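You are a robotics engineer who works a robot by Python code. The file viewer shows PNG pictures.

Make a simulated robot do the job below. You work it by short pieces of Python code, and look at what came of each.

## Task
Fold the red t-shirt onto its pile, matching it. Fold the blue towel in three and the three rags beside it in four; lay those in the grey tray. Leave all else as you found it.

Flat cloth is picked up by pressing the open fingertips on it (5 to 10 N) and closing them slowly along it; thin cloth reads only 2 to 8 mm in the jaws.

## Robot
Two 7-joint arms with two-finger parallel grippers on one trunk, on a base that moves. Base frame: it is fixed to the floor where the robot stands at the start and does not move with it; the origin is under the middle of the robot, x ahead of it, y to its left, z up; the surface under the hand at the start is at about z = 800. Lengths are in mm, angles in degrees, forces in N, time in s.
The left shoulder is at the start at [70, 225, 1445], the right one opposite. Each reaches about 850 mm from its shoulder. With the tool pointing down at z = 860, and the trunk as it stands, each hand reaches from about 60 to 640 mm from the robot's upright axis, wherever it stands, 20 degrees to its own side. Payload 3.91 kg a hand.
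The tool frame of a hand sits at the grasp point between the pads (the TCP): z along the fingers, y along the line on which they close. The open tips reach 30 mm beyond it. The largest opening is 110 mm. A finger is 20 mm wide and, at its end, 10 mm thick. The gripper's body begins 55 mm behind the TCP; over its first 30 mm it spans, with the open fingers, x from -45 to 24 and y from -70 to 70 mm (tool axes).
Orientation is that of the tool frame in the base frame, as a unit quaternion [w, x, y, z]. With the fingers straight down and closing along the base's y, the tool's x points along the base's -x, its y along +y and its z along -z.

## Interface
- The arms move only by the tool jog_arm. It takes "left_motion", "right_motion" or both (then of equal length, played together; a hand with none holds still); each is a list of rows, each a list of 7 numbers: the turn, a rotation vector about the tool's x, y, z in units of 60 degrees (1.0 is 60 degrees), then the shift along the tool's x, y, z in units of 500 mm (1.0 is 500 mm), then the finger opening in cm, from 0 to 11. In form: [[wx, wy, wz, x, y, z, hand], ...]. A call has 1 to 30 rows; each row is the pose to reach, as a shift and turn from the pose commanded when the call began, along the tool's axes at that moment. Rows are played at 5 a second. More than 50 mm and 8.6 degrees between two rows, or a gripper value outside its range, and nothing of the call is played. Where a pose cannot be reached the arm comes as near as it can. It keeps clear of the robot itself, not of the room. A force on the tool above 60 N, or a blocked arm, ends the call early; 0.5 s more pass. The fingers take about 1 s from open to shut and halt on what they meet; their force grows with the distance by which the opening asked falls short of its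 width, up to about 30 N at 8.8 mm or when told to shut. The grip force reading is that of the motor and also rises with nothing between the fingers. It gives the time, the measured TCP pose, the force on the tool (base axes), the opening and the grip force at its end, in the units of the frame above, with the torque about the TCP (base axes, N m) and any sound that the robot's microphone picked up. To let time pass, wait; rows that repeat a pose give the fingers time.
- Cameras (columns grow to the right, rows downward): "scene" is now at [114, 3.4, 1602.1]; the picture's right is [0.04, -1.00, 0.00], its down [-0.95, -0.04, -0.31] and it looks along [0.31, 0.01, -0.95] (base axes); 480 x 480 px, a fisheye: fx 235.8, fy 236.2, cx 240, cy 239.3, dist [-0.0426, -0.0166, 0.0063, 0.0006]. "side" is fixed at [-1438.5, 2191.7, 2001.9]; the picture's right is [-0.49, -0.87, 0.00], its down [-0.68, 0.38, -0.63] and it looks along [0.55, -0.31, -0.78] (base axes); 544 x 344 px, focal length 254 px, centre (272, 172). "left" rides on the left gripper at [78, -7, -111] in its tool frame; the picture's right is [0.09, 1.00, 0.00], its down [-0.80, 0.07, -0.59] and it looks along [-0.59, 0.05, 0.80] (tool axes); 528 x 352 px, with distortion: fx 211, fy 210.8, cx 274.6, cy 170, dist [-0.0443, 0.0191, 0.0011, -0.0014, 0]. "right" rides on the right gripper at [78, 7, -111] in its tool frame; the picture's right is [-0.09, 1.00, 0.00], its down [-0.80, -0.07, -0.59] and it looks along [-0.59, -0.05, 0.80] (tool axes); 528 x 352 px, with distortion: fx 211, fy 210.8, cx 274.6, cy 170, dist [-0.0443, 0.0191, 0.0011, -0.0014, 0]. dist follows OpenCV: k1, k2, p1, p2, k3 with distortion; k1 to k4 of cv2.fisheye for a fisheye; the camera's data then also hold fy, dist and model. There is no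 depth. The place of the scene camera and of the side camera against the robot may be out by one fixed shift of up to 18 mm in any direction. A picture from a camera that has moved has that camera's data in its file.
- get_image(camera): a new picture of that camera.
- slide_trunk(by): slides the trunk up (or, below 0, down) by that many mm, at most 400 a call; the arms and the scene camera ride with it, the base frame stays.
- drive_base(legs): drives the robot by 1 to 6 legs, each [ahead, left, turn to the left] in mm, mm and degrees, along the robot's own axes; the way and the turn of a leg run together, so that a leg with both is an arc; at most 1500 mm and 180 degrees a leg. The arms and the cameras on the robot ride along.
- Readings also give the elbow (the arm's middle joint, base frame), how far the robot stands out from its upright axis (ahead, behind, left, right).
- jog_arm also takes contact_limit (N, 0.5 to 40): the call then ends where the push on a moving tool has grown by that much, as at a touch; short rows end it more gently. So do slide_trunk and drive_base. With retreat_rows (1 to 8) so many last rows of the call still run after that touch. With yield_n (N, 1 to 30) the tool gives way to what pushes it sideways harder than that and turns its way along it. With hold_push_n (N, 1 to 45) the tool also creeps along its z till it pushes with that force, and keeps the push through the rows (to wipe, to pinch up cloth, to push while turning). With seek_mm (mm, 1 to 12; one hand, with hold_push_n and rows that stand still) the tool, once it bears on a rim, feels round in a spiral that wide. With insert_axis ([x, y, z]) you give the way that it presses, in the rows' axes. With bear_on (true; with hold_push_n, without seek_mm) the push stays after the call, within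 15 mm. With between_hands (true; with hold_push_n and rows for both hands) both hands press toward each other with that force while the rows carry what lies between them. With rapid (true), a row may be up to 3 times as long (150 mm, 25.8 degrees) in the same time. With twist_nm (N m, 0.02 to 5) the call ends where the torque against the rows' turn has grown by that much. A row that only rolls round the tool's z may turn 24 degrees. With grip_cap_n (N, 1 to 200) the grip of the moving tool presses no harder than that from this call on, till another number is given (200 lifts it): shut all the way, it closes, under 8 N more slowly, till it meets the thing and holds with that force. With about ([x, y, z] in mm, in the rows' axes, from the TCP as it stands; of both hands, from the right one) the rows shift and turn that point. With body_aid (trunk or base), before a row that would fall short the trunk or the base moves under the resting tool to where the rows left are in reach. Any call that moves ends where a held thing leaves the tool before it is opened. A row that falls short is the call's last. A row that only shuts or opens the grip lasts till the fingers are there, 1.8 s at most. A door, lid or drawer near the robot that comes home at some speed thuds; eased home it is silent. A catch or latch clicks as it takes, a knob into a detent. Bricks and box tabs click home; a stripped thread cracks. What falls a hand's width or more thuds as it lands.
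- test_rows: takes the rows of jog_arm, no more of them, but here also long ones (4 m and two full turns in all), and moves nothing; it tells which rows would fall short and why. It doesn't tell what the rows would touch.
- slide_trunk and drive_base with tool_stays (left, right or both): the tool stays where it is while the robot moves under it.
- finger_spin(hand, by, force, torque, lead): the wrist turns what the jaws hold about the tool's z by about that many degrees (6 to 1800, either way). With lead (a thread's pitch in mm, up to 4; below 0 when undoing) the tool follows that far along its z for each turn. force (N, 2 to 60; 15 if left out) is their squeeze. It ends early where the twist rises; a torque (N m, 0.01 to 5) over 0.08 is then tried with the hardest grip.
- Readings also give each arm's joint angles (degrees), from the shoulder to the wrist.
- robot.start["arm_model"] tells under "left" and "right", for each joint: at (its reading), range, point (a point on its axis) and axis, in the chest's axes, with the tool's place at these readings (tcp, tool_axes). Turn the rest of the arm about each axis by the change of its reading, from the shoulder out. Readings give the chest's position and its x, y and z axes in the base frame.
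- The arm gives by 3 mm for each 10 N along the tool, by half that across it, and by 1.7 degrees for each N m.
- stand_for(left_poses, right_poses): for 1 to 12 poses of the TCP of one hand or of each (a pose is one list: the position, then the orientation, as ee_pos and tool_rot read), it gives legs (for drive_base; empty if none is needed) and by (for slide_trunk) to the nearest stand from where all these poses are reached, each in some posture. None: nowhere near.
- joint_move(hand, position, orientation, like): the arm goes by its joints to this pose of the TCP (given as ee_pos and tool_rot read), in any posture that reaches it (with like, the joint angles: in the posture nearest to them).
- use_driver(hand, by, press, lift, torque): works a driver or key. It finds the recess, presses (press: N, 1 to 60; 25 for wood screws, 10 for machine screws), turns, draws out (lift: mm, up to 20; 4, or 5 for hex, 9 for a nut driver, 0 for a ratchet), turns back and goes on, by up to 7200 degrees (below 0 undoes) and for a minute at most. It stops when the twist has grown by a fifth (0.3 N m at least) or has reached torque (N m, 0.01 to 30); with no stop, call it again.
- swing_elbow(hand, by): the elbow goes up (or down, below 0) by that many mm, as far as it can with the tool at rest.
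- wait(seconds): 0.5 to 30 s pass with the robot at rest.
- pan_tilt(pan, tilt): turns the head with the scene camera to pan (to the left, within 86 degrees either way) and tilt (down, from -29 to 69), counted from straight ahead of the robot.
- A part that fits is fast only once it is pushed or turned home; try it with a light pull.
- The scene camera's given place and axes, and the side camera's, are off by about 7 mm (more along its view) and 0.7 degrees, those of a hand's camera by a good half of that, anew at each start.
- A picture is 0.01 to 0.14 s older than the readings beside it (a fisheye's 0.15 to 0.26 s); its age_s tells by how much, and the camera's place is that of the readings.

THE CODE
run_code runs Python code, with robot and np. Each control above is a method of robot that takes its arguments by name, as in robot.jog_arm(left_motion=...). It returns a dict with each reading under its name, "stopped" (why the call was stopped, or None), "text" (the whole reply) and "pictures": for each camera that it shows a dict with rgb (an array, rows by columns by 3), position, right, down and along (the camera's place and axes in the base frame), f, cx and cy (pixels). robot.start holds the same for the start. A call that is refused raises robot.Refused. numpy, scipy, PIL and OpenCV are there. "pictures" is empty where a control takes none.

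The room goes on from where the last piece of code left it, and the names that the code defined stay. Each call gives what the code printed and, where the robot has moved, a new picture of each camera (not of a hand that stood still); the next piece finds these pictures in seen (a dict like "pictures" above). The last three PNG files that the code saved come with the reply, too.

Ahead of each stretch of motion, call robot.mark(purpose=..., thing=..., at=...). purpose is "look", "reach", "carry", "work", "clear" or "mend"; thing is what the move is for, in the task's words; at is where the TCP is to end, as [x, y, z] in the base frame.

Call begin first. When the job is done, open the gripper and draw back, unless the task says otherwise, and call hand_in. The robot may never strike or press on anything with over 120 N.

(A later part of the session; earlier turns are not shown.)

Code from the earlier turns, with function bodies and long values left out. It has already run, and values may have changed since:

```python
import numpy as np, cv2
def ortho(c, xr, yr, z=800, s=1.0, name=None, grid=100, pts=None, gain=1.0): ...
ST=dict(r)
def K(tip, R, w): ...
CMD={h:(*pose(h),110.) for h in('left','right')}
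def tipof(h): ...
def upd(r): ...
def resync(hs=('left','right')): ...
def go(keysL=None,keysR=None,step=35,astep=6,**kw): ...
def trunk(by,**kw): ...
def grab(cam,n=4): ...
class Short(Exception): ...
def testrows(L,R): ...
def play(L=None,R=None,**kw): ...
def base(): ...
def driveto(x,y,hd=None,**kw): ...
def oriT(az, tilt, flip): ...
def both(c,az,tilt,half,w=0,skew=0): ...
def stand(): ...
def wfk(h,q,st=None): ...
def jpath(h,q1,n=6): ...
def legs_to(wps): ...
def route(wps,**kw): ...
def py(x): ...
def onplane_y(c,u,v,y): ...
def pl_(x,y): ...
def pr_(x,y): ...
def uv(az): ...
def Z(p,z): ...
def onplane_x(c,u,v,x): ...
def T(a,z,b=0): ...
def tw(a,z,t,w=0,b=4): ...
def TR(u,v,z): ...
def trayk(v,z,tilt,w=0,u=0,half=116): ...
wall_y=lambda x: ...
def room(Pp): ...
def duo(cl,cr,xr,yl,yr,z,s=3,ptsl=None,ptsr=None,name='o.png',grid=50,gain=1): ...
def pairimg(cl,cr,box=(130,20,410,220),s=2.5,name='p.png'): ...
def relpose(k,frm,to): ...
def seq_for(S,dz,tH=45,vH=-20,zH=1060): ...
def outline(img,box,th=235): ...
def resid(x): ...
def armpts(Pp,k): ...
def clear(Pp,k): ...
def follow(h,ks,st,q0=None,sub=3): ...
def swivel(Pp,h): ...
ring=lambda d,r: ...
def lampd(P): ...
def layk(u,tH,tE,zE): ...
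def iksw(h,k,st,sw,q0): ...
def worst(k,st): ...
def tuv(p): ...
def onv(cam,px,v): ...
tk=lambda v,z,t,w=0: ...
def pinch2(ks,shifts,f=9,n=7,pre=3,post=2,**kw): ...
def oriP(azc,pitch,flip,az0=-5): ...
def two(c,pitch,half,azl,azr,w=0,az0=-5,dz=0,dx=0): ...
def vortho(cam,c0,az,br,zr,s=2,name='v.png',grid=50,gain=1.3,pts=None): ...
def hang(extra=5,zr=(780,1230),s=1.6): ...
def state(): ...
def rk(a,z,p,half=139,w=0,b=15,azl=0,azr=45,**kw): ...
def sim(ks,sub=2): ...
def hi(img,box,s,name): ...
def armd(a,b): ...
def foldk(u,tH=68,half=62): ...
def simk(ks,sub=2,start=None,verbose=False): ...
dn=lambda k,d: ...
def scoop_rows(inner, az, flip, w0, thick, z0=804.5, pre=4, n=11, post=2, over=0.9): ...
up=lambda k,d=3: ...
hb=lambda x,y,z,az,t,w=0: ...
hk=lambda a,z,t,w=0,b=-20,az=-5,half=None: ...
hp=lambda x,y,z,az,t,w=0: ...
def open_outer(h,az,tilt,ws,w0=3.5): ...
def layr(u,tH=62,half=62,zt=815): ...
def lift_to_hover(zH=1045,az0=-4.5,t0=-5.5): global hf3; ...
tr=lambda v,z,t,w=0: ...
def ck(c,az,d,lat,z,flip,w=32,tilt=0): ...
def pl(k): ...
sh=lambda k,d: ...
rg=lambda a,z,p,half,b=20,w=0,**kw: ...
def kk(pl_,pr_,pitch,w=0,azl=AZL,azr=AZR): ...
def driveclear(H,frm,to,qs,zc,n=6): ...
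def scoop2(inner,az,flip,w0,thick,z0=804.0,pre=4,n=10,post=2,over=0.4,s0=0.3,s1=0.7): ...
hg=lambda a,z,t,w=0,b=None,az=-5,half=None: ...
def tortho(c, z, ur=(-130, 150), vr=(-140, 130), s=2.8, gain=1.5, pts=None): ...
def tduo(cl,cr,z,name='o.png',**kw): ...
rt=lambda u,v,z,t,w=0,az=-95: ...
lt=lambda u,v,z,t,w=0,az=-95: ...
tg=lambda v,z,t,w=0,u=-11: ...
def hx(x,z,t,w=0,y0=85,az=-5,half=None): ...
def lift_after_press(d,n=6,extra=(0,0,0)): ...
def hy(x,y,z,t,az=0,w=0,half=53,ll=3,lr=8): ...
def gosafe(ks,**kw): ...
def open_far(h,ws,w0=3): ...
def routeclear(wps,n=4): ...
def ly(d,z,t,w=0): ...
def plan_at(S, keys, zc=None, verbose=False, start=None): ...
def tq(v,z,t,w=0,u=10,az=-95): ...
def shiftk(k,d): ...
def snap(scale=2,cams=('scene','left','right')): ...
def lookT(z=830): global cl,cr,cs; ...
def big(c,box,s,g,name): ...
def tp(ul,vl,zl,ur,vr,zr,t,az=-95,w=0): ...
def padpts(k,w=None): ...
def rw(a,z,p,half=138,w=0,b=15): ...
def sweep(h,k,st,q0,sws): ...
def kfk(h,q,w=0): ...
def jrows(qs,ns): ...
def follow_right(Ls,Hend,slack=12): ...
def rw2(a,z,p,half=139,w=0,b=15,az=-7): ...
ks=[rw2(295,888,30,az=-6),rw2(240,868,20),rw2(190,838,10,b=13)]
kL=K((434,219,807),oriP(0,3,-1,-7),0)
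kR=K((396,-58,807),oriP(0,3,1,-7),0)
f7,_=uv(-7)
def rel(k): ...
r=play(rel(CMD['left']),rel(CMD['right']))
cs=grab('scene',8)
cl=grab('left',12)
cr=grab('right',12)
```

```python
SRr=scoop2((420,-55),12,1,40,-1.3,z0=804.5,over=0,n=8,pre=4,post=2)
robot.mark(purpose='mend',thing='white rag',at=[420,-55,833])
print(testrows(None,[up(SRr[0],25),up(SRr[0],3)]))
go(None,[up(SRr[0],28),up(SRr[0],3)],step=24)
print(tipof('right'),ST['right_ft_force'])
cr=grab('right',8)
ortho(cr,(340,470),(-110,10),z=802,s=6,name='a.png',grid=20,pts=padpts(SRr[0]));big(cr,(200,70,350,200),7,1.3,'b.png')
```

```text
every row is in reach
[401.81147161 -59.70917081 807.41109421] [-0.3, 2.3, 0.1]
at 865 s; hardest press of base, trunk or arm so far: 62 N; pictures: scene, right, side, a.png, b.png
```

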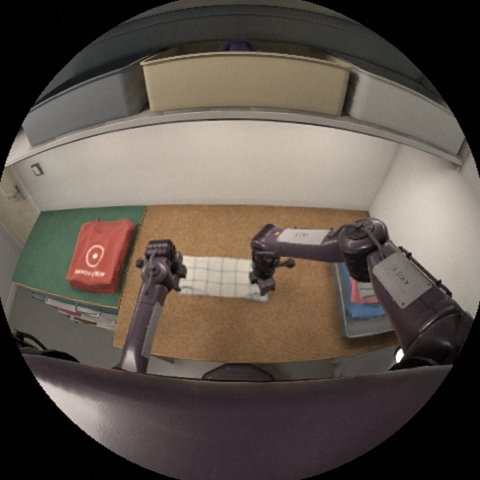

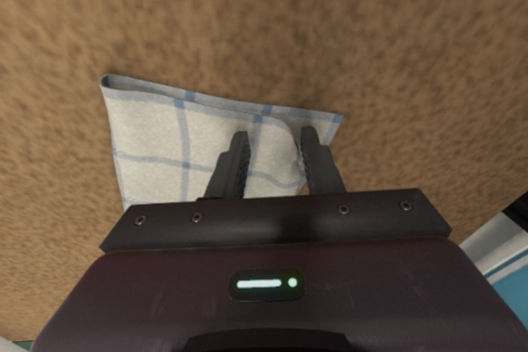

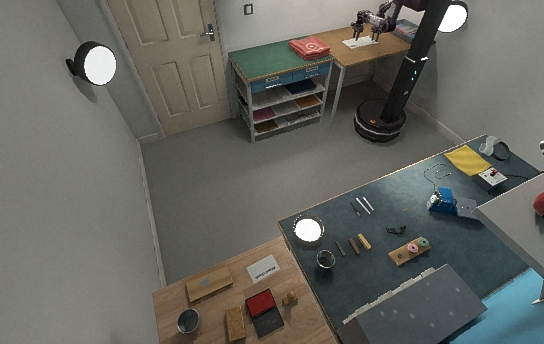

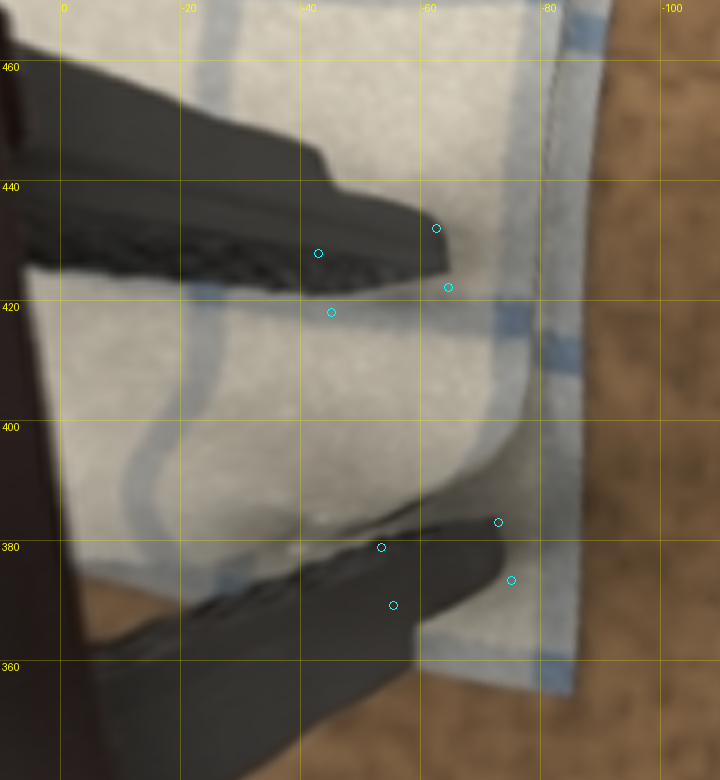

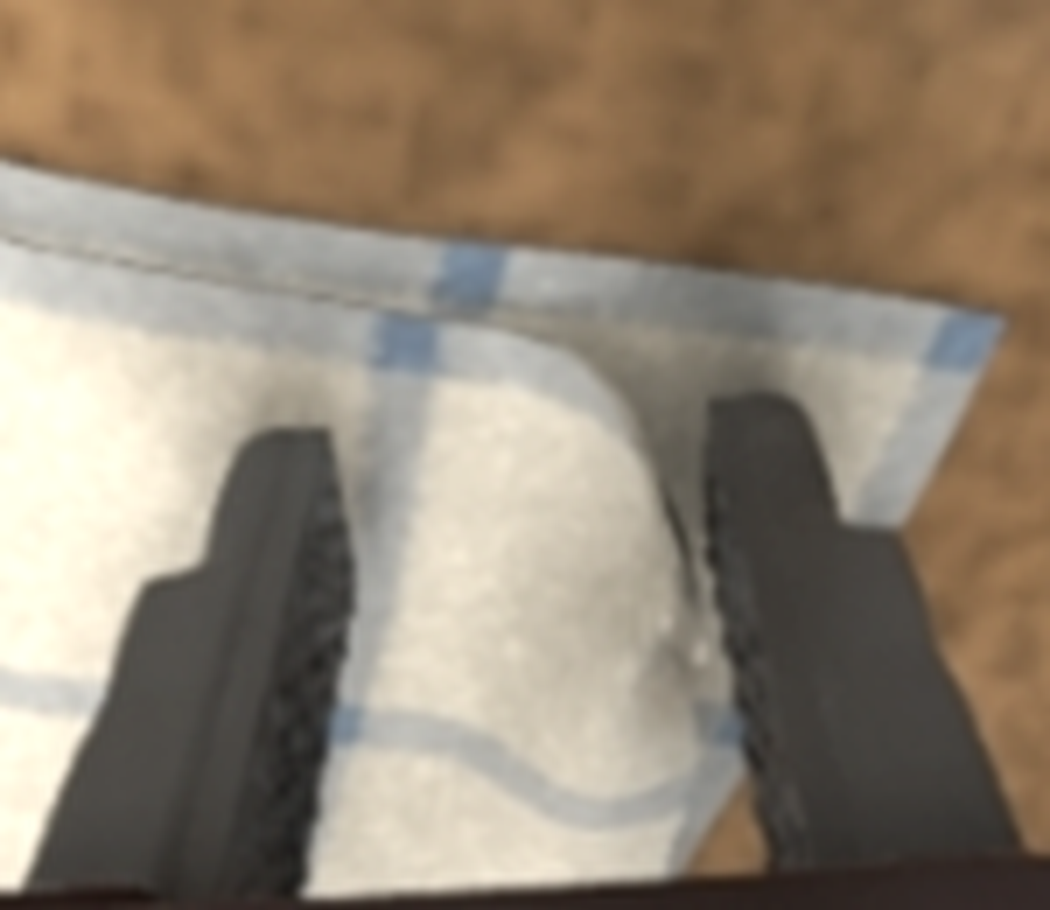

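```python
r=play(None,SRr,hold_push_n=5,grip_cap_n=25)
print(r['stopped'],ST['right_width'],ST['right_ft_force'],tipof('right'))
CMD['right']=dn(CMD['right'],3)
k1=K((421,-56,822),oriT(8,3,1),0);k2=K((428,-57,848),oriT(2,22,1),0)
try: go(None,[k1,k2],step=15)
except Short as e: print(e);resync()
print(ST['right_width'],tipof('right'))
cr=grab('right',8);cs=grab('scene',8)
big(cr,(170,40,380,200),5,1.3,'b.png');ortho(cs,(300,650),(-150,330),z=802,s=2.2,name='a.png',grid=50);None
```

```text
None 2.2 [-2.4, 1.7, 5.1] [421.0205824  -53.47189666 804.15179335]
2.2 [427.2390423  -57.9719523  850.48811939]
at 871 s; hardest press of base, trunk or arm so far: 62 N; pictures: scene, right, side, b.png, a.png
```

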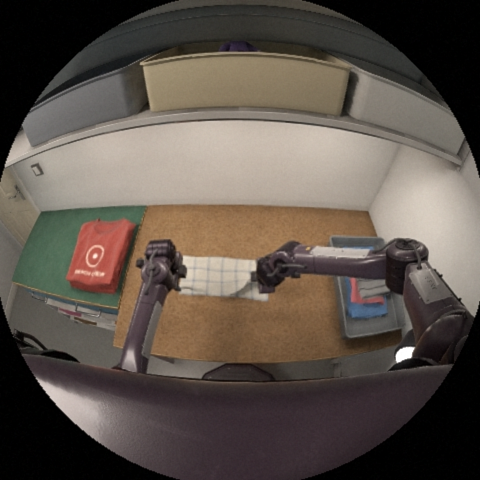

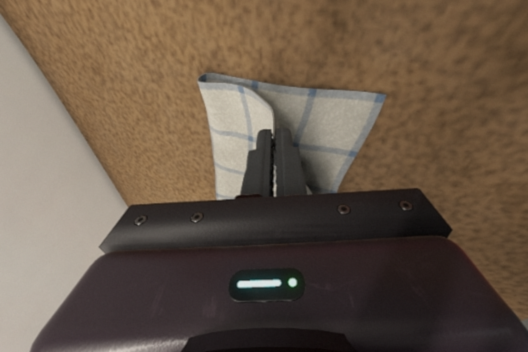

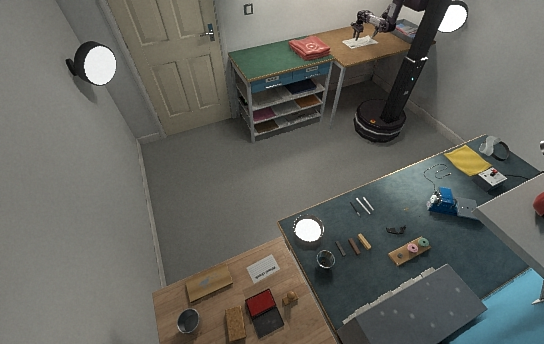

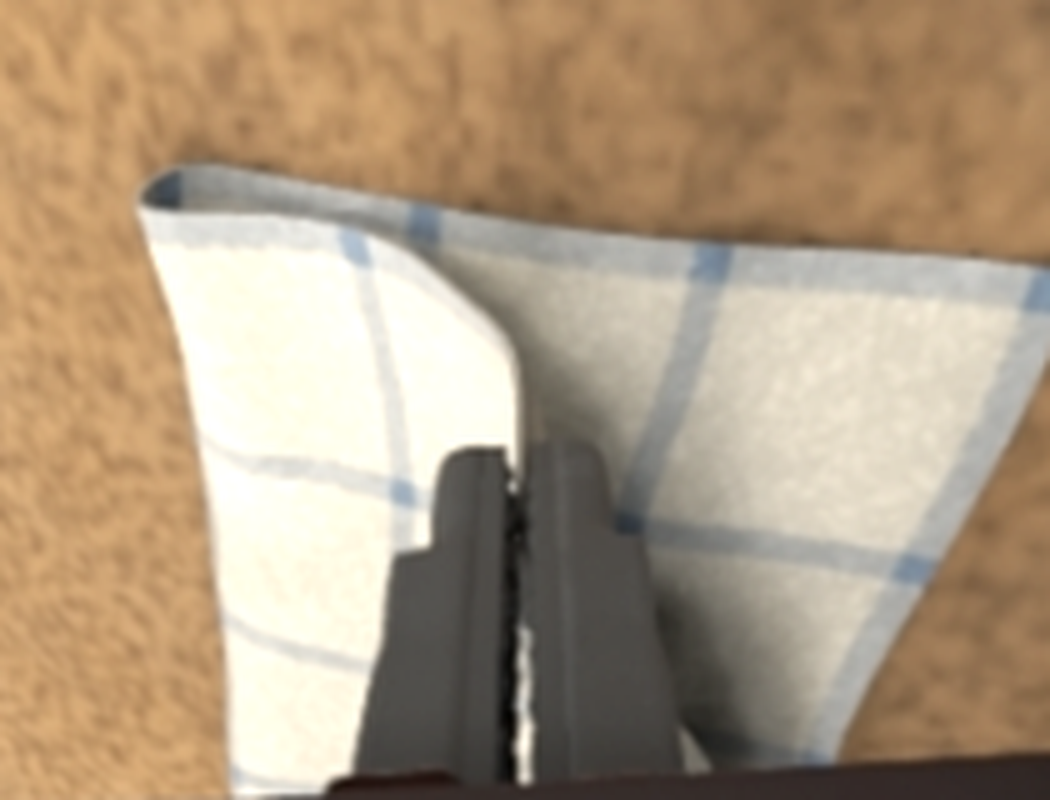

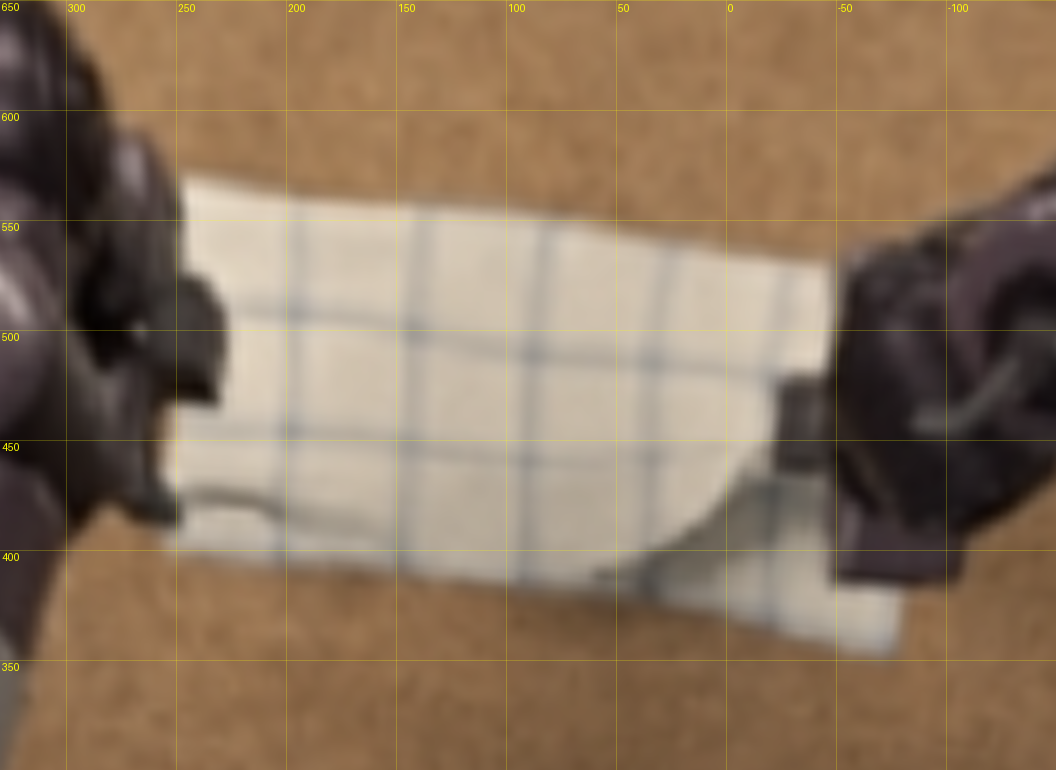

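```python
p,R,_w=CMD['right'];cd=R[:,1]*np.sign(R[:,1]@np.array([1,0,0]))
rows=[(p+np.array([-2,-3,2])-cd*10,R,50),(p+np.array([-4,-4,6])-cd*16,R,50),(p+np.array([-5,-4,10])-cd*18,R,50),(p+np.array([-6,-4,20])-cd*18,R,50),(p+np.array([-6,-4,32])-cd*18,R,50)]
r=play(None,rows);print(r['stopped'],tipof('right'))
cr=grab('right',8);cs=grab('scene',8)
ortho(cr,(330,560),(-120,60),z=802,s=4,name='a.png',grid=20);big(cr,(170,40,380,200),5,1.3,'b.png')
```

```text
None [404.70114193 -63.21414695 876.17221646]
at 873 s; hardest press of base, trunk or arm so far: 62 N; pictures: scene, right, side, a.png, b.png
```

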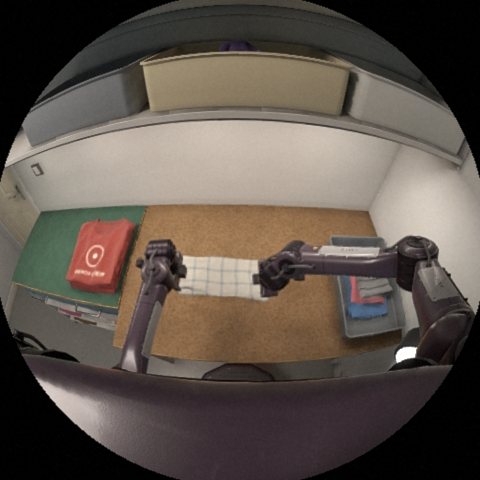

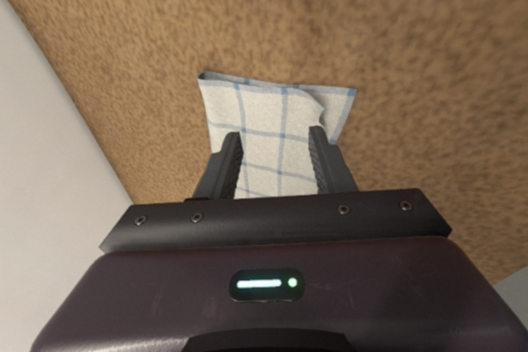

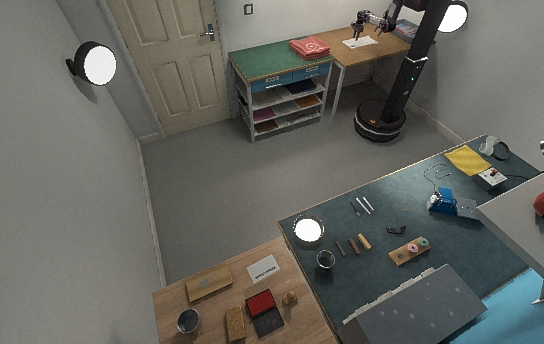

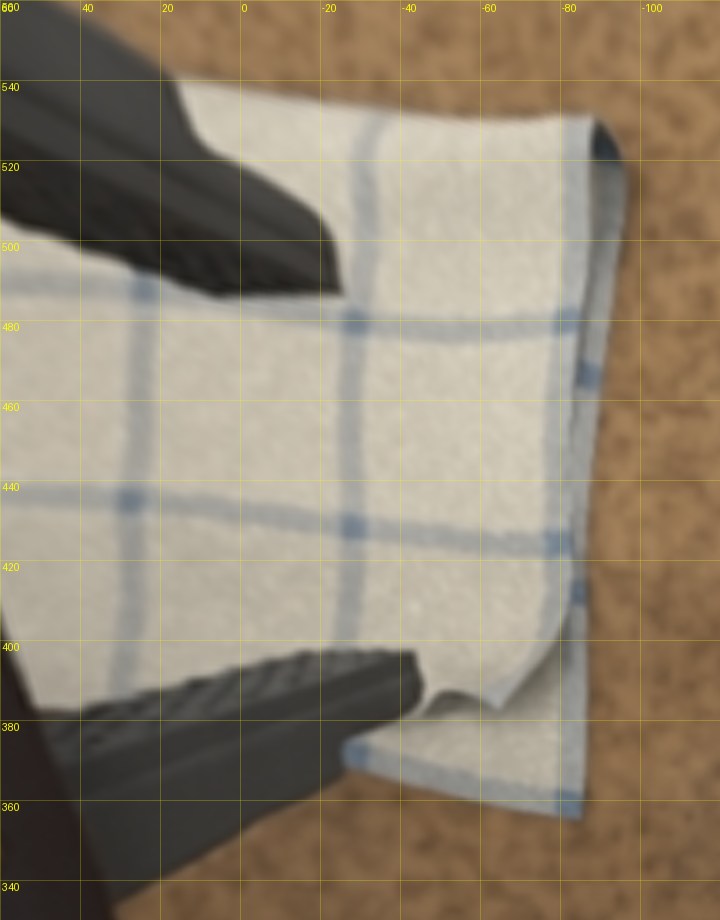

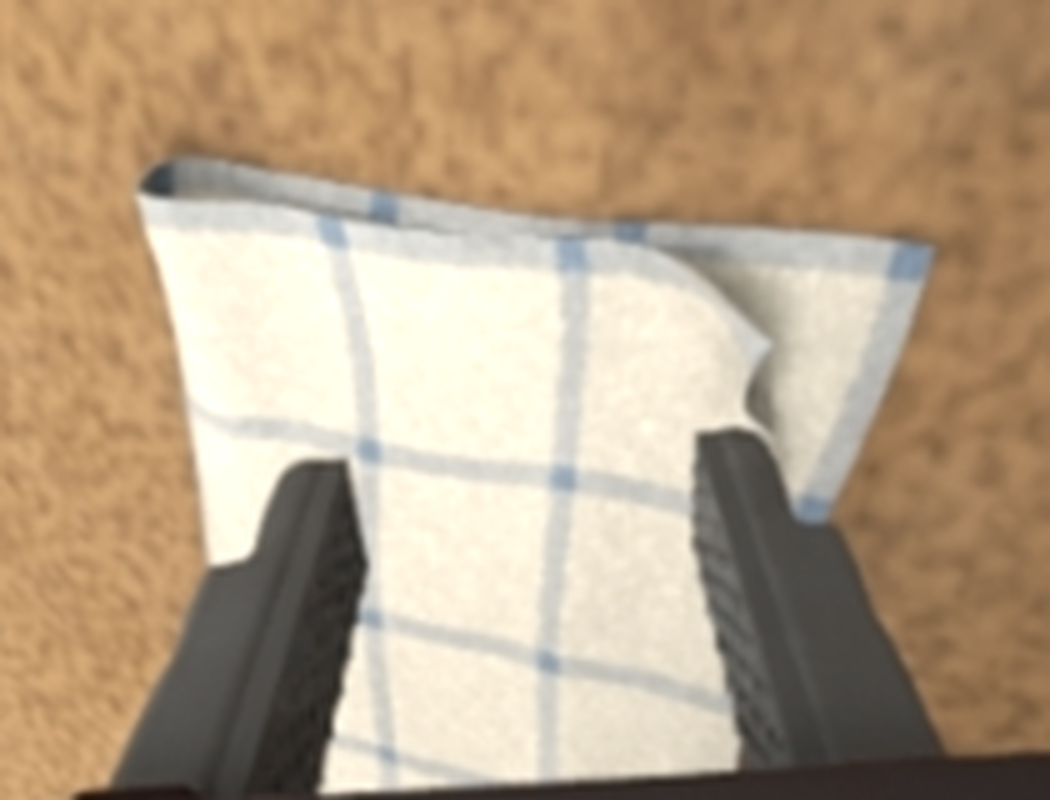

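```python
S1w=(52,-62,4);b0=tuple(base());hfw=56.5
azS=86.5
GW=both((455.5,-67,865),azS,0,hfw,46)
Hrel=tuple(relpose(up(k,25),S1w,b0) for k in GW)
print([k[0].round() for k in Hrel],ST['left_joint angles'],ST['right_joint angles'],ST['left_elbow'],ST['right_elbow'])
midk=(K((345,150,905),oriT(35,0,-1),44),K((430,-20,905),oriT(38,8,1),48))
simk([midk,Hrel],verbose=True)
qs=[follow(h,[CMD[h],m,k],stand(),q0=ST[h+'_joint angles'],sub=6)[-1][0] for h,m,k in zip(('left','right'),midk,Hrel)]
driveclear(Hrel,b0,S1w,qs,ST['chest position'][2],n=4)
```

```text
[array([274.,   5., 920.]), array([384., -18., 920.])] [-0.2, -0.7, -5.0, 88.2, 10.0, -84.5, -98.0] [59.3, 28.2, -104.9, 85.0, -38.3, -39.2, 37.5] [29.0, 268.0, 1139.0] [203.0, -315.0, 1295.0]
every row is in reach
left err 0.3 clear [333. 568. 277.] q4 81 end [  2.  -7. -49.  82.  64. -86. -22.] [  30.  219. 1144.]
     [  0.  -1.  -5.  87.  10. -85. -98.] [  33.  266. 1139.] [569. 797. 279.]
     [ -2.   2. -24.  93.  37. -91. -64.] [  20.  274. 1139.] [496. 719. 277.]
     [  2.  -7. -49.  82.  64. -86. -22.] [  30.  219. 1144.] [333. 568. 322.]
right err 0.2 clear [145. 254. 162.] q4 68 end [  74.    8. -118.   69.  -56.   -5.  -19.] [ 263. -220. 1346.]
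     [  59.   28. -105.   84.  -38.  -39.   37.] [ 205. -313. 1294.] [145. 254. 227.]
     [  69.   15. -107.   68.  -54.  -12.   10.] [ 251. -252. 1330.] [226. 319. 168.]
     [  74.    8. -118.   69.  -56.   -5.  -19.] [ 263. -220. 1346.] [246. 352. 162.]
arms 112
[-70.  54.  -4.] [array([332., 568., 322.]), array([246., 351., 162.])]
[-29.  16.  -1.] [array([326., 548., 297.]), array([245., 333., 110.])]
[ 11. -23.   1.] [array([326., 529., 277.]), array([244., 315.,  62.])]
[ 52. -62.   4.] [array([332., 507., 262.]), array([245., 290.,  21.])]
at 873 s; hardest press of base, trunk or arm so far: 62 N; pictures: scene, side
```

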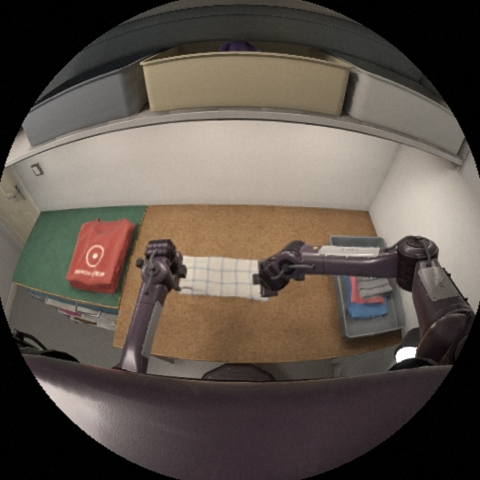

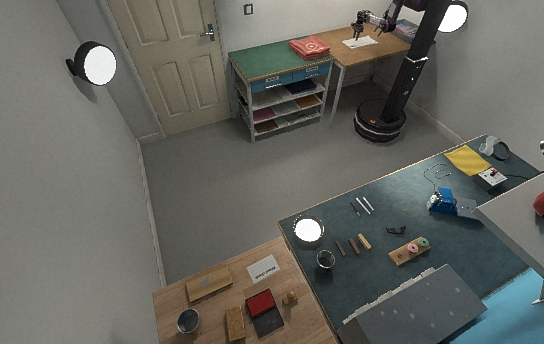

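```python
def hw(x,y,z,az,t,w=0): return both((x,y,z),az,t,hfw,w)
def seqW(S_):
    return [(K((400,130,890),oriT(35,0,-1),44),K((470,-50,890),oriT(38,8,1),48)),hw(455.5,-67,860,azS,0,46),hw(455.5,-67,804,azS,0,46),hw(456,-44,804,azS,5),hw(457,-35,830,azS,6),hw(465,-10,885,80,10),hw(490,0,965,55,25),hw(510,0,1050,25,45),hw(500,0,1120,-10,58)]
for S_,zc in [((-69.4,53.9,-4),1362),((-30,-20,0),1362),((0,-50,3),1362),((0,0,0),1362),((0,-50,3),1400)]:
    print(S_,zc);plan_at(S_,seqW(S_),zc=zc)
```

```text
(-69.4, 53.9, -4) 1362
left err [0, 0, 0, 0, 0, 0, 0, 0, 0] clear [363. 510. 175.] q4 [91, 59, 50, 50, 57, 70, 80, 97, 115]
right err [0, 0, 3, 0, 0, 0, 0, 0, 0] clear [ 89. 185. 125.] q4 [68, 34, 22, 22, 31, 44, 71, 101, 110]
arms 98
(-30, -20, 0) 1362
left err [0, 0, 0, 0, 0, 0, 1, 0, 0] clear [338. 510. 175.] q4 [100, 73, 63, 62, 67, 78, 95, 110, 126]
right err [0, 0, 0, 0, 0, 0, 0, 0, 0] clear [ 90. 145. 124.] q4 [77, 51, 37, 38, 44, 55, 81, 108, 112]
arms 108
(0, -50, 3) 1362
left err [0, 0, 0, 0, 0, 0, 3, 0, 0] clear [340. 510. 175.] q4 [105, 81, 72, 71, 76, 87, 102, 116, 131]
right err [0, 0, 0, 0, 0, 0, 0, 0, 0] clear [ 98. 136.  97.] q4 [83, 62, 50, 51, 56, 65, 89, 114, 118]
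arms 108
(0, 0, 0) 1362
left err [0, 0, 0, 0, 0, 0, 10, 0, 0] clear [343. 510. 175.] q4 [105, 76, 66, 66, 71, 82, 98, 113, 129]
right err [0, 0, 0, 0, 0, 0, 0, 0, 0] clear [ 92. 143. 105.] q4 [86, 64, 53, 54, 59, 68, 91, 116, 120]
arms 108
(0, -50, 3) 1400
left err [0, 0, 0, 0, 0, 0, 0, 0, 0] clear [334. 510. 175.] q4 [99, 73, 63, 62, 67, 78, 92, 110, 127]
right err [0, 0, 0, 0, 0, 0, 0, 0, 0] clear [113. 136.  82.] q4 [78, 55, 40, 41, 48, 59, 86, 111, 114]
arms 108
at 873 s; hardest press of base, trunk or arm so far: 62 N; pictures: none, as the robot has not moved
```

```python
SW=(-20,-30,1);dzT=ST['chest position'][2]-1362;print(dzT)
ks=seqW(SW)
plan_at(SW,ks,zc=1362,verbose=True)
Lk=[up(relpose(k[0],SW,b0),dzT) for k in ks];Rk=[up(relpose(k[1],SW,b0),dzT) for k in ks]
print(testrows(Lk,Rk))
```

```text
76.70000000000005
left err [0, 0, 0, 0, 0, 0, 2, 0, 0] clear [339. 510. 175.] q4 [102, 75, 66, 66, 70, 81, 97, 112, 127]
     [   1.    7.  -22.  102.   32. -102.  -66.] [  64.  223. 1064.] [497. 704. 267.]
     [ 14. -10. -47.  76.  55. -95. -12.] [ 128.  132. 1081.] [339. 510. 291.]
     [ 10. -16. -37.  66.  49. -81. -14.] [ 109.  102. 1085.] [341. 510. 345.]
     [ 12. -12. -42.  66.  53. -84. -13.] [ 120.  119. 1082.] [344. 522. 346.]
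     [ 15.  -8. -48.  71.  57. -92. -13.] [ 132.  140. 1081.] [347. 528. 321.]
     [  23.    3.  -60.   82.   59. -107.  -14.] [ 169.  196. 1090.] [372. 555. 269.]
     [  23.   10.  -52.   98.    0. -110.   11.] [ 172.  236. 1094.] [404. 550. 215.]
     [  34.   25.  -61.  113.  -13. -102.    4.] [ 206.  309. 1137.] [402. 574. 202.]
     [ 36.  48. -56. 128. -22. -67.  -7.] [ 175.  408. 1196.] [482. 647. 175.]
right err [0, 0, 0, 0, 0, 0, 0, 0, 0] clear [ 93. 141. 115.] q4 [79, 55, 42, 43, 49, 59, 84, 110, 114]
     [  73.   18. -100.   79.  -64.  -16.   22.] [ 329. -324. 1272.] [165. 253. 135.]
     [  77.    5. -114.   56.  -62.    3.  -32.] [ 342. -258. 1287.] [172. 311. 119.]
     [  70.   -1. -118.   43.  -57.    5.  -36.] [ 329. -229. 1252.] [170. 311. 155.]
     [  69.    0. -116.   44.  -54.    6.  -36.] [ 328. -234. 1249.] [170. 311. 157.]
     [  72.    3. -114.   49.  -55.    5.  -34.] [ 334. -245. 1264.] [171. 311. 141.]
     [  77.    8. -107.   59.  -58.    3.  -26.] [ 341. -271. 1288.] [171. 308. 118.]
     [ 77.  28. -96.  85. -52. -11.  -2.] [ 319. -372. 1297.] [163. 205. 121.]
     [ 73.  41. -91. 111. -41. -42.  23.] [ 283. -432. 1294.] [144. 141. 133.]
     [  29.   10.  -44.  114.  -79. -110.   39.] [ 210. -288. 1109.] [ 93. 279. 166.]
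arms 108
left hand would fall short: row 2, 3, 7, 8 (row 2: the arm would meet the robot's body; short by 112.0 mm and 30.0 degrees; another posture of the arm reaches the last pose; with body_aid the robot looks for a place from which the rows are in reach)
right hand would fall short: row 8 (row 8: the arm would meet the other arm; short by 24.0 mm and 11.0 degrees; the last pose is in reach with the trunk moved by -200.0 mm; with body_aid the robot looks for a place from which the rows are in reach)
at 873 s; hardest press of base, trunk or arm so far: 62 N; pictures: scene, side
```

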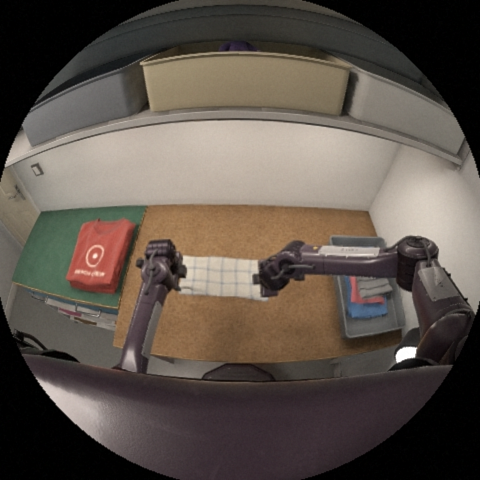

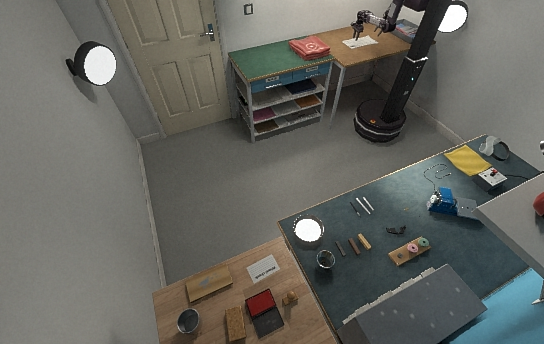

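```python
print('now');sweep('left',CMD['left'],stand(),ST['left_joint angles'],range(0,100,12))
G=hw(455.5,-67,804,azS,0,46)
for S_,zc in [((52,-62,4),1440),(SW,1362),((10,-50,3),1400)]:
    print(S_,zc);sweep('left',G[0],(S_[0],S_[1],zc,S_[2]),[40,10,-80,66,60,-60,10],range(100,0,-15))
```

```text
now
   0 [  0.  -0.  -4.  88.   0. -85. -90.] err 0.0 elbow [  32.  271. 1139.] [574. 797. 279.]
   12 [  7.   8.  -3.  81. -59. -80. -33.] err 0.0 elbow [  72.  313. 1147.] [603. 797. 279.]
   24 [ 13.  16. -12.  77. -71. -71. -13.] err 0.0 elbow [ 101.  347. 1161.] [603. 797. 272.]
   36 [ 18.  23. -23.  76. -74. -62.  -2.] err 0.0 elbow [ 123.  376. 1179.] [603. 797. 256.]
   48 [ 24.  29. -36.  76. -74. -53.   7.] err 0.0 elbow [ 144.  400. 1201.] [603. 797. 243.]
   60 [ 31.  34. -50.  77. -71. -44.  14.] err 0.0 elbow [ 167.  418. 1226.] [603. 797. 232.]
   72 [ 40.  37. -65.  78. -68. -35.  21.] err 0.0 elbow [ 191.  430. 1255.] [603. 797. 225.]
   84 [ 50.  39. -82.  79. -63. -27.  28.] err 0.0 elbow [ 215.  434. 1286.] [603. 797. 220.]
   96 [ 61.  39. -98.  81. -57. -20.  35.] err 0.0 elbow [ 238.  430. 1317.] [603. 797. 212.]
(52, -62, 4) 1440
   100 [  60.   -3. -123.   65.  -49.  -15.  153.] err 0.0 elbow [ 357.  154. 1281.] [385. 510. 138.]
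   85 [  52.    2. -110.   63.  -54.  -24.  142.] err 0.0 elbow [ 337.  174. 1252.] [385. 510. 174.]
   70 [ 44.   5. -95.  62. -57. -35. 131.] err 0.0 elbow [ 310.  187. 1224.] [385. 510. 214.]
   55 [ 35.   6. -81.  62. -57. -46. 119.] err 0.0 elbow [ 278.  193. 1198.] [385. 510. 255.]
   40 [ 26.   6. -66.  63. -54. -57. 105.] err 0.0 elbow [ 241.  191. 1175.] [385. 510. 295.]
   25 [ 16.   5. -54.  66. -43. -66.  85.] err 0.0 elbow [ 198.  183. 1156.] [385. 510. 320.]
   10 [  7.   2. -45.  70. -21. -73.  57.] err 0.0 elbow [ 153.  165. 1144.] [385. 510. 343.]
(-20, -30, 1) 1362
   100 [  69.   -3. -116.   63.  -59.   -9.  154.] err 0.0 elbow [ 319.  168. 1246.] [385. 510. 191.]
   85 [  61.    0. -102.   61.  -65.  -19.  145.] err 0.0 elbow [ 304.  181. 1214.] [385. 510. 224.]
   70 [ 53.   2. -88.  59. -70. -31. 137.] err 0.0 elbow [ 284.  188. 1184.] [385. 510. 260.]
   55 [ 45.   2. -74.  58. -72. -43. 128.] err 0.0 elbow [ 261.  189. 1156.] [385. 510. 287.]
   40 [ 37.   1. -60.  58. -72. -56. 119.] err 0.0 elbow [ 234.  185. 1131.] [385. 510. 304.]
   25 [ 29.  -2. -47.  60. -69. -69. 106.] err 0.0 elbow [ 202.  175. 1108.] [385. 510. 322.]
   10 [ 19.  -4. -36.  66. -52. -80.  82.] err 0.0 elbow [ 157.  163. 1086.] [385. 510. 344.]
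(10, -50, 3) 1400
   100 [  64.   -3. -119.   64.  -55.  -11.  153.] err 0.0 elbow [ 332.  161. 1263.] [385. 510. 170.]
   85 [  57.    1. -105.   62.  -60.  -22.  143.] err 0.0 elbow [ 314.  177. 1233.] [385. 510. 204.]
   70 [ 49.   3. -91.  60. -64. -33. 133.] err 0.0 elbow [ 291.  186. 1203.] [385. 510. 241.]
   55 [ 41.   4. -77.  60. -65. -45. 123.] err 0.0 elbow [ 264.  189. 1176.] [385. 510. 280.]
   40 [ 32.   3. -63.  60. -64. -57. 111.] err 0.0 elbow [ 232.  186. 1151.] [385. 510. 302.]
   25 [ 23.   1. -50.  63. -57. -68.  95.] err 0.0 elbow [ 194.  177. 1129.] [385. 510. 323.]
   10 [ 12.  -1. -40.  69. -34. -77.  66.] err 0.0 elbow [ 146.  162. 1111.] [385. 510. 345.]
at 873 s; hardest press of base, trunk or arm so far: 62 N; pictures: none, as the robot has not moved
```

```python
robot.mark(purpose='reach',thing='white rag',at=[400,-64,834])
r=robot.swing_elbow(hand='left',by=75);upd(r);resync();print(r['stopped'],ST['left_elbow'],ST['left_joint angles'])
plan_at(SW,ks,zc=1362,verbose=True)
Lk=[up(relpose(k[0],SW,b0),dzT) for k in ks];Rk=[up(relpose(k[1],SW,b0),dzT) for k in ks]
print(testrows(Lk,Rk))
```

```text
None [148.0, 409.0, 1209.0] [25.8, 31.2, -40.8, 77.8, -72.6, -50.2, 9.9]
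left err [0, 0, 0, 0, 0, 0, 0, 0, 0] clear [372. 510. 111.] q4 [94, 68, 59, 58, 63, 76, 87, 105, 127]
     [ 59.  38. -83.  95. -79. -25.  86.] [ 252.  370. 1237.] [526. 704. 203.]
     [ 58.   4. -86.  69. -78. -30. 146.] [ 298.  202. 1204.] [372. 510. 226.]
     [ 54.   2. -90.  59. -69. -30. 138.] [ 287.  188. 1187.] [385. 510. 256.]
     [ 55.   1. -91.  58. -73. -32. 140.] [ 289.  185. 1190.] [393. 523. 252.]
     [ 57.   3. -89.  63. -78. -32. 144.] [ 294.  196. 1198.] [392. 531. 243.]
     [  74.    5. -105.   76.  -79.  -16.  152.] [ 330.  208. 1274.] [411. 555. 168.]
     [  95.   -2. -121.   88.  -79.   -8.  144.] [ 342.  173. 1379.] [403. 530. 111.]
     [ 110.   -3. -128.  106.  -78.  -25.  134.] [ 328.  171. 1454.] [390. 547. 122.]
     [ 126.   20. -142.  127.  -33.  -50.   80.] [ 281.  291. 1519.] [482. 647. 164.]
right err [0, 0, 0, 0, 0, 0, 0, 0, 0] clear [ 93. 141. 115.] q4 [79, 55, 42, 43, 49, 59, 84, 110, 114]
     [  72.   18. -100.   79.  -64.  -16.   22.] [ 329. -324. 1272.] [165. 253. 135.]
     [  77.    5. -114.   56.  -62.    3.  -32.] [ 342. -258. 1287.] [172. 311. 119.]
     [  70.   -1. -118.   43.  -57.    5.  -36.] [ 329. -229. 1252.] [170. 311. 155.]
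     [  69.    0. -116.   44.  -54.    6.  -36.] [ 328. -234. 1249.] [170. 311. 157.]
     [  72.    3. -114.   49.  -55.    5.  -34.] [ 334. -245. 1264.] [171. 311. 141.]
     [  77.    8. -107.   59.  -58.    3.  -26.] [ 341. -271. 1288.] [171. 308. 118.]
     [ 77.  28. -96.  85. -52. -11.  -2.] [ 319. -372. 1297.] [163. 205. 121.]
     [ 73.  41. -91. 111. -41. -42.  23.] [ 283. -432. 1294.] [144. 141. 133.]
     [  29.   10.  -44.  114.  -79. -110.   39.] [ 210. -288. 1109.] [ 93. 279. 166.]
arms 76
left hand would fall short: row 2, 3 (row 2: the arm would meet the other arm; short by 11.0 mm and 3.0 degrees; another posture of the arm reaches the last pose; with body_aid the robot looks for a place from which the rows are in reach)
right hand would fall short: row 9 (row 9: the arm would meet the robot's body; short by 15.0 mm and 7.0 degrees; the last pose is in reach with the trunk moved by -200.0 mm; with body_aid the robot looks for a place from which the rows are in reach)
at 875 s; hardest press of base, trunk or arm so far: 62 N; pictures: scene, side
```

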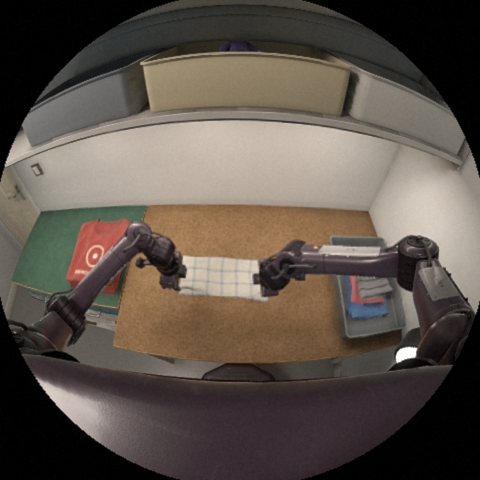

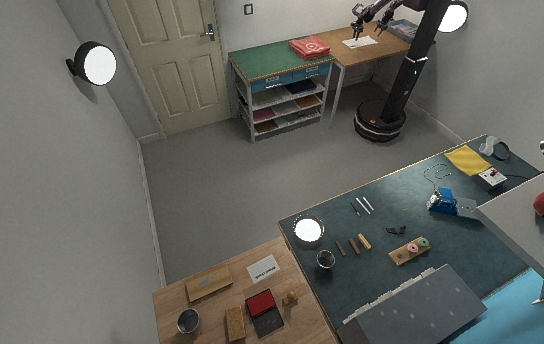

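```python
zc0=ST['chest position'][2]
def trial(S_,zc,ks):
    d=zc0-zc
    Lk=[up(relpose(k[0],S_,b0),d) for k in ks];Rk=[up(relpose(k[1],S_,b0),d) for k in ks]
    t=testrows(Lk,Rk);return ' | '.join(x[:130] for x in t.split('\n'))
def seq2(ll,lr,half=56.5):
    g=lambda x,y,z,az,t,w=0:hy(x,y,z,t,az,w,half,ll,lr)
    return [(K((400,130,890),oriT(35,0,-1),44),K((470,-50,890),oriT(38,8,1),48)),g(455.5,-67,860,azS,0,46),g(455.5,-67,804,azS,0,46),g(456,-44,804,azS,5),g(457,-35,830,azS,6),g(465,-10,885,80,10),g(490,0,965,55,25),g(510,0,1050,25,45)]
for S_,zc in [((52,-62,4),1440),((20,-50,3),1420),((10,-50,3),1400),(SW,1362),((20,-20,10),1400),((20,-100,10),1400)]:
    for ll,lr in [(0,0),(3,3)]:
        print(S_,zc,ll,lr,trial(S_,zc,seq2(ll,lr)))
```

```text
(52, -62, 4) 1440 0 0 every row is in reach
(52, -62, 4) 1440 3 3 every row is in reach
(20, -50, 3) 1420 0 0 every row is in reach
(20, -50, 3) 1420 3 3 every row is in reach
(10, -50, 3) 1400 0 0 left hand would fall short: row 8 (row 8: the arm would meet the robot's body; short by 87.0 mm and 37.0 degrees; the last pose is | right hand would fall short: row 8 (row 8: the arm would meet the other arm; short by 25.0 mm and 11.0 degrees; another posture of
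(10, -50, 3) 1400 3 3 every row is in reach
(-20, -30, 1) 1362 0 0 every row is in reach
(-20, -30, 1) 1362 3 3 every row is in reach
(20, -20, 10) 1400 0 0 every row is in reach
(20, -20, 10) 1400 3 3 every row is in reach
(20, -100, 10) 1400 0 0 left hand would fall short: row 7, 8 (row 7: the arm would meet the robot's body; short by 10.0 mm and 3.0 degrees; another postur | right hand would fall short: row 8 (row 8: the arm would meet the other arm; short by 24.0 mm and 11.0 degrees; another posture of
(20, -100, 10) 1400 3 3 every row is in reach
at 875 s; hardest press of base, trunk or arm so far: 62 N; pictures: scene, side
```

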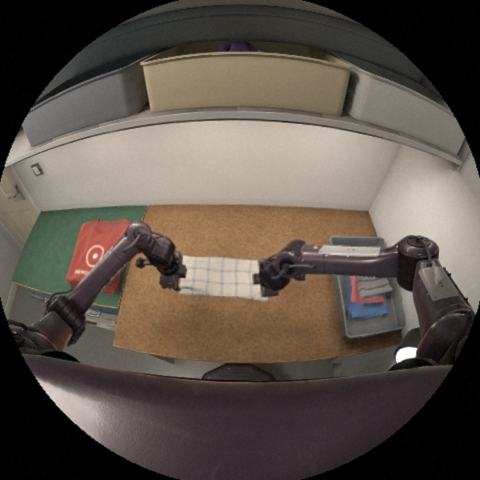

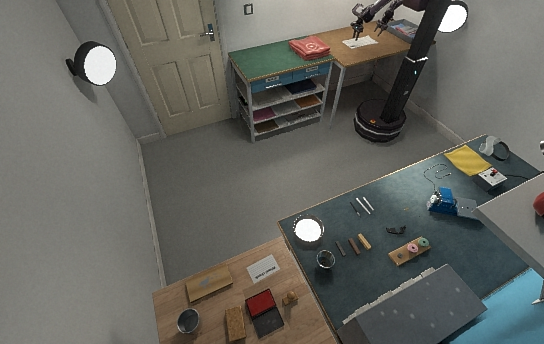

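```python
SW=(0,-35,3);zcW=1372;hfw=58
ks=seq2(0,0,58)
print(trial(SW,zcW,ks));plan_at(SW,ks,zc=zcW)
d=zc0-zcW
HV=hw(455.5,-67,875,azS,0,46)
Hrel=tuple(up(relpose(k,SW,b0),d) for k in HV)
midk=tuple(up(relpose(k,SW,b0),d) for k in ks[0])
simk([midk,Hrel])
gosafe([midk,Hrel]);state();print(ST['left_elbow'],ST['right_elbow'],ST['left_joint angles'],ST['right_joint angles'],tipof('left'),tipof('right'))
routeclear([SW])
```

```text
every row is in reach
left err [0, 0, 0, 0, 0, 0, 0, 0] clear [372. 510.  98.] q4 [95, 70, 61, 60, 65, 78, 89, 107]
right err [0, 0, 0, 0, 0, 0, 0, 0] clear [163. 136.  93.] q4 [84, 62, 50, 51, 56, 65, 90, 115]
arms 83
every row is in reach
left err 0.0 clear [352. 545. 171.] q4 73 end [ 59.   4. -90.  74. -78. -28. 150.] [ 271.  257. 1288.]
right err 0.1 clear [146. 254. 124.] q4 65 end [  77.   11. -112.   65.  -63.   -1.  -27.] [ 268. -234. 1368.]
arms 88
stopped None
left clear [350. 543. 158.]
right clear [251. 334. 122.]
[299.0, 235.0, 1365.0] [265.0, -236.0, 1370.0] [77.1, -0.3, -113.7, 79.0, -64.5, -8.3, 163.2] [78.0, 11.6, -112.1, 66.6, -62.8, -1.8, -26.2] [321.18621751 -22.02902083 944.00029974] [435.45972023 -43.20557629 942.70005996]
route clear (lamp,wall,shelf) left [355. 510. 112.] right [239. 301.  49.]
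at 880 s; hardest press of base, trunk or arm so far: 62 N; pictures: scene, right, left, side
```

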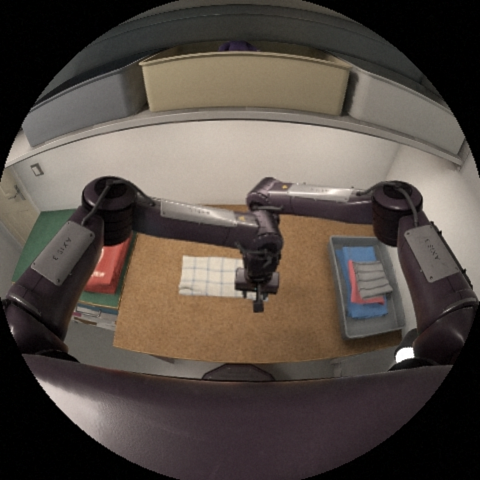

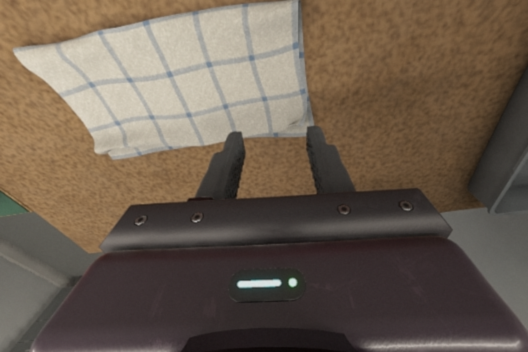

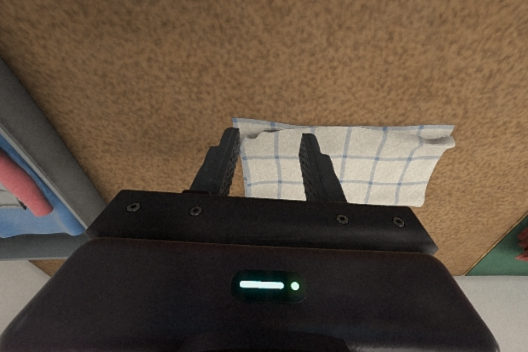

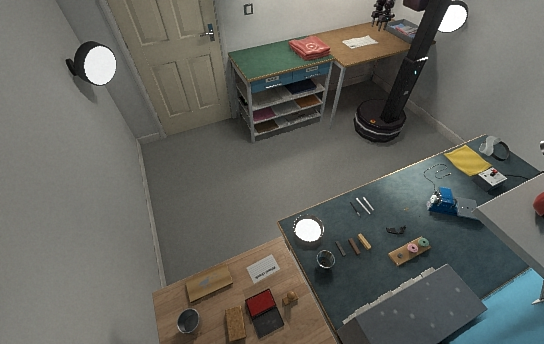

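```python
trunk(float(zcW-ST['chest position'][2]))
routeclear([SW])
driveto(*SW);print(base(),tipof('left'),tipof('right'));state()
SL=scoop2((400,-44),azS,-1,46,1.5,over=0.7,s0=0.25,s1=0.6);SR=scoop2((515,-51),azS,1,46,1.5,over=0.7,s0=0.25,s1=0.6)
cl=grab('left',8);cr=grab('right',8)
duo(cl,cr,(340,560),(-130,20),(-130,20),802,s=4.2,name='a.png',grid=20,ptsl=padpts(SL[0])+padpts(SR[0]),ptsr=padpts(SL[0])+padpts(SR[0]))
```

```text
route clear (lamp,wall,shelf) left [362. 509. 139.] right [183. 300.  86.]
(1.6, -34.7, np.float64(3.0552473287060846)) [396.62207179 -62.83388493 876.1006005 ] [512.6019818  -68.64000546 874.70006005]
left clear [368. 510. 113.]
right clear [186. 299.  83.]
at 885 s; hardest press of base, trunk or arm so far: 62 N; pictures: scene, right, left, side, a.png
```

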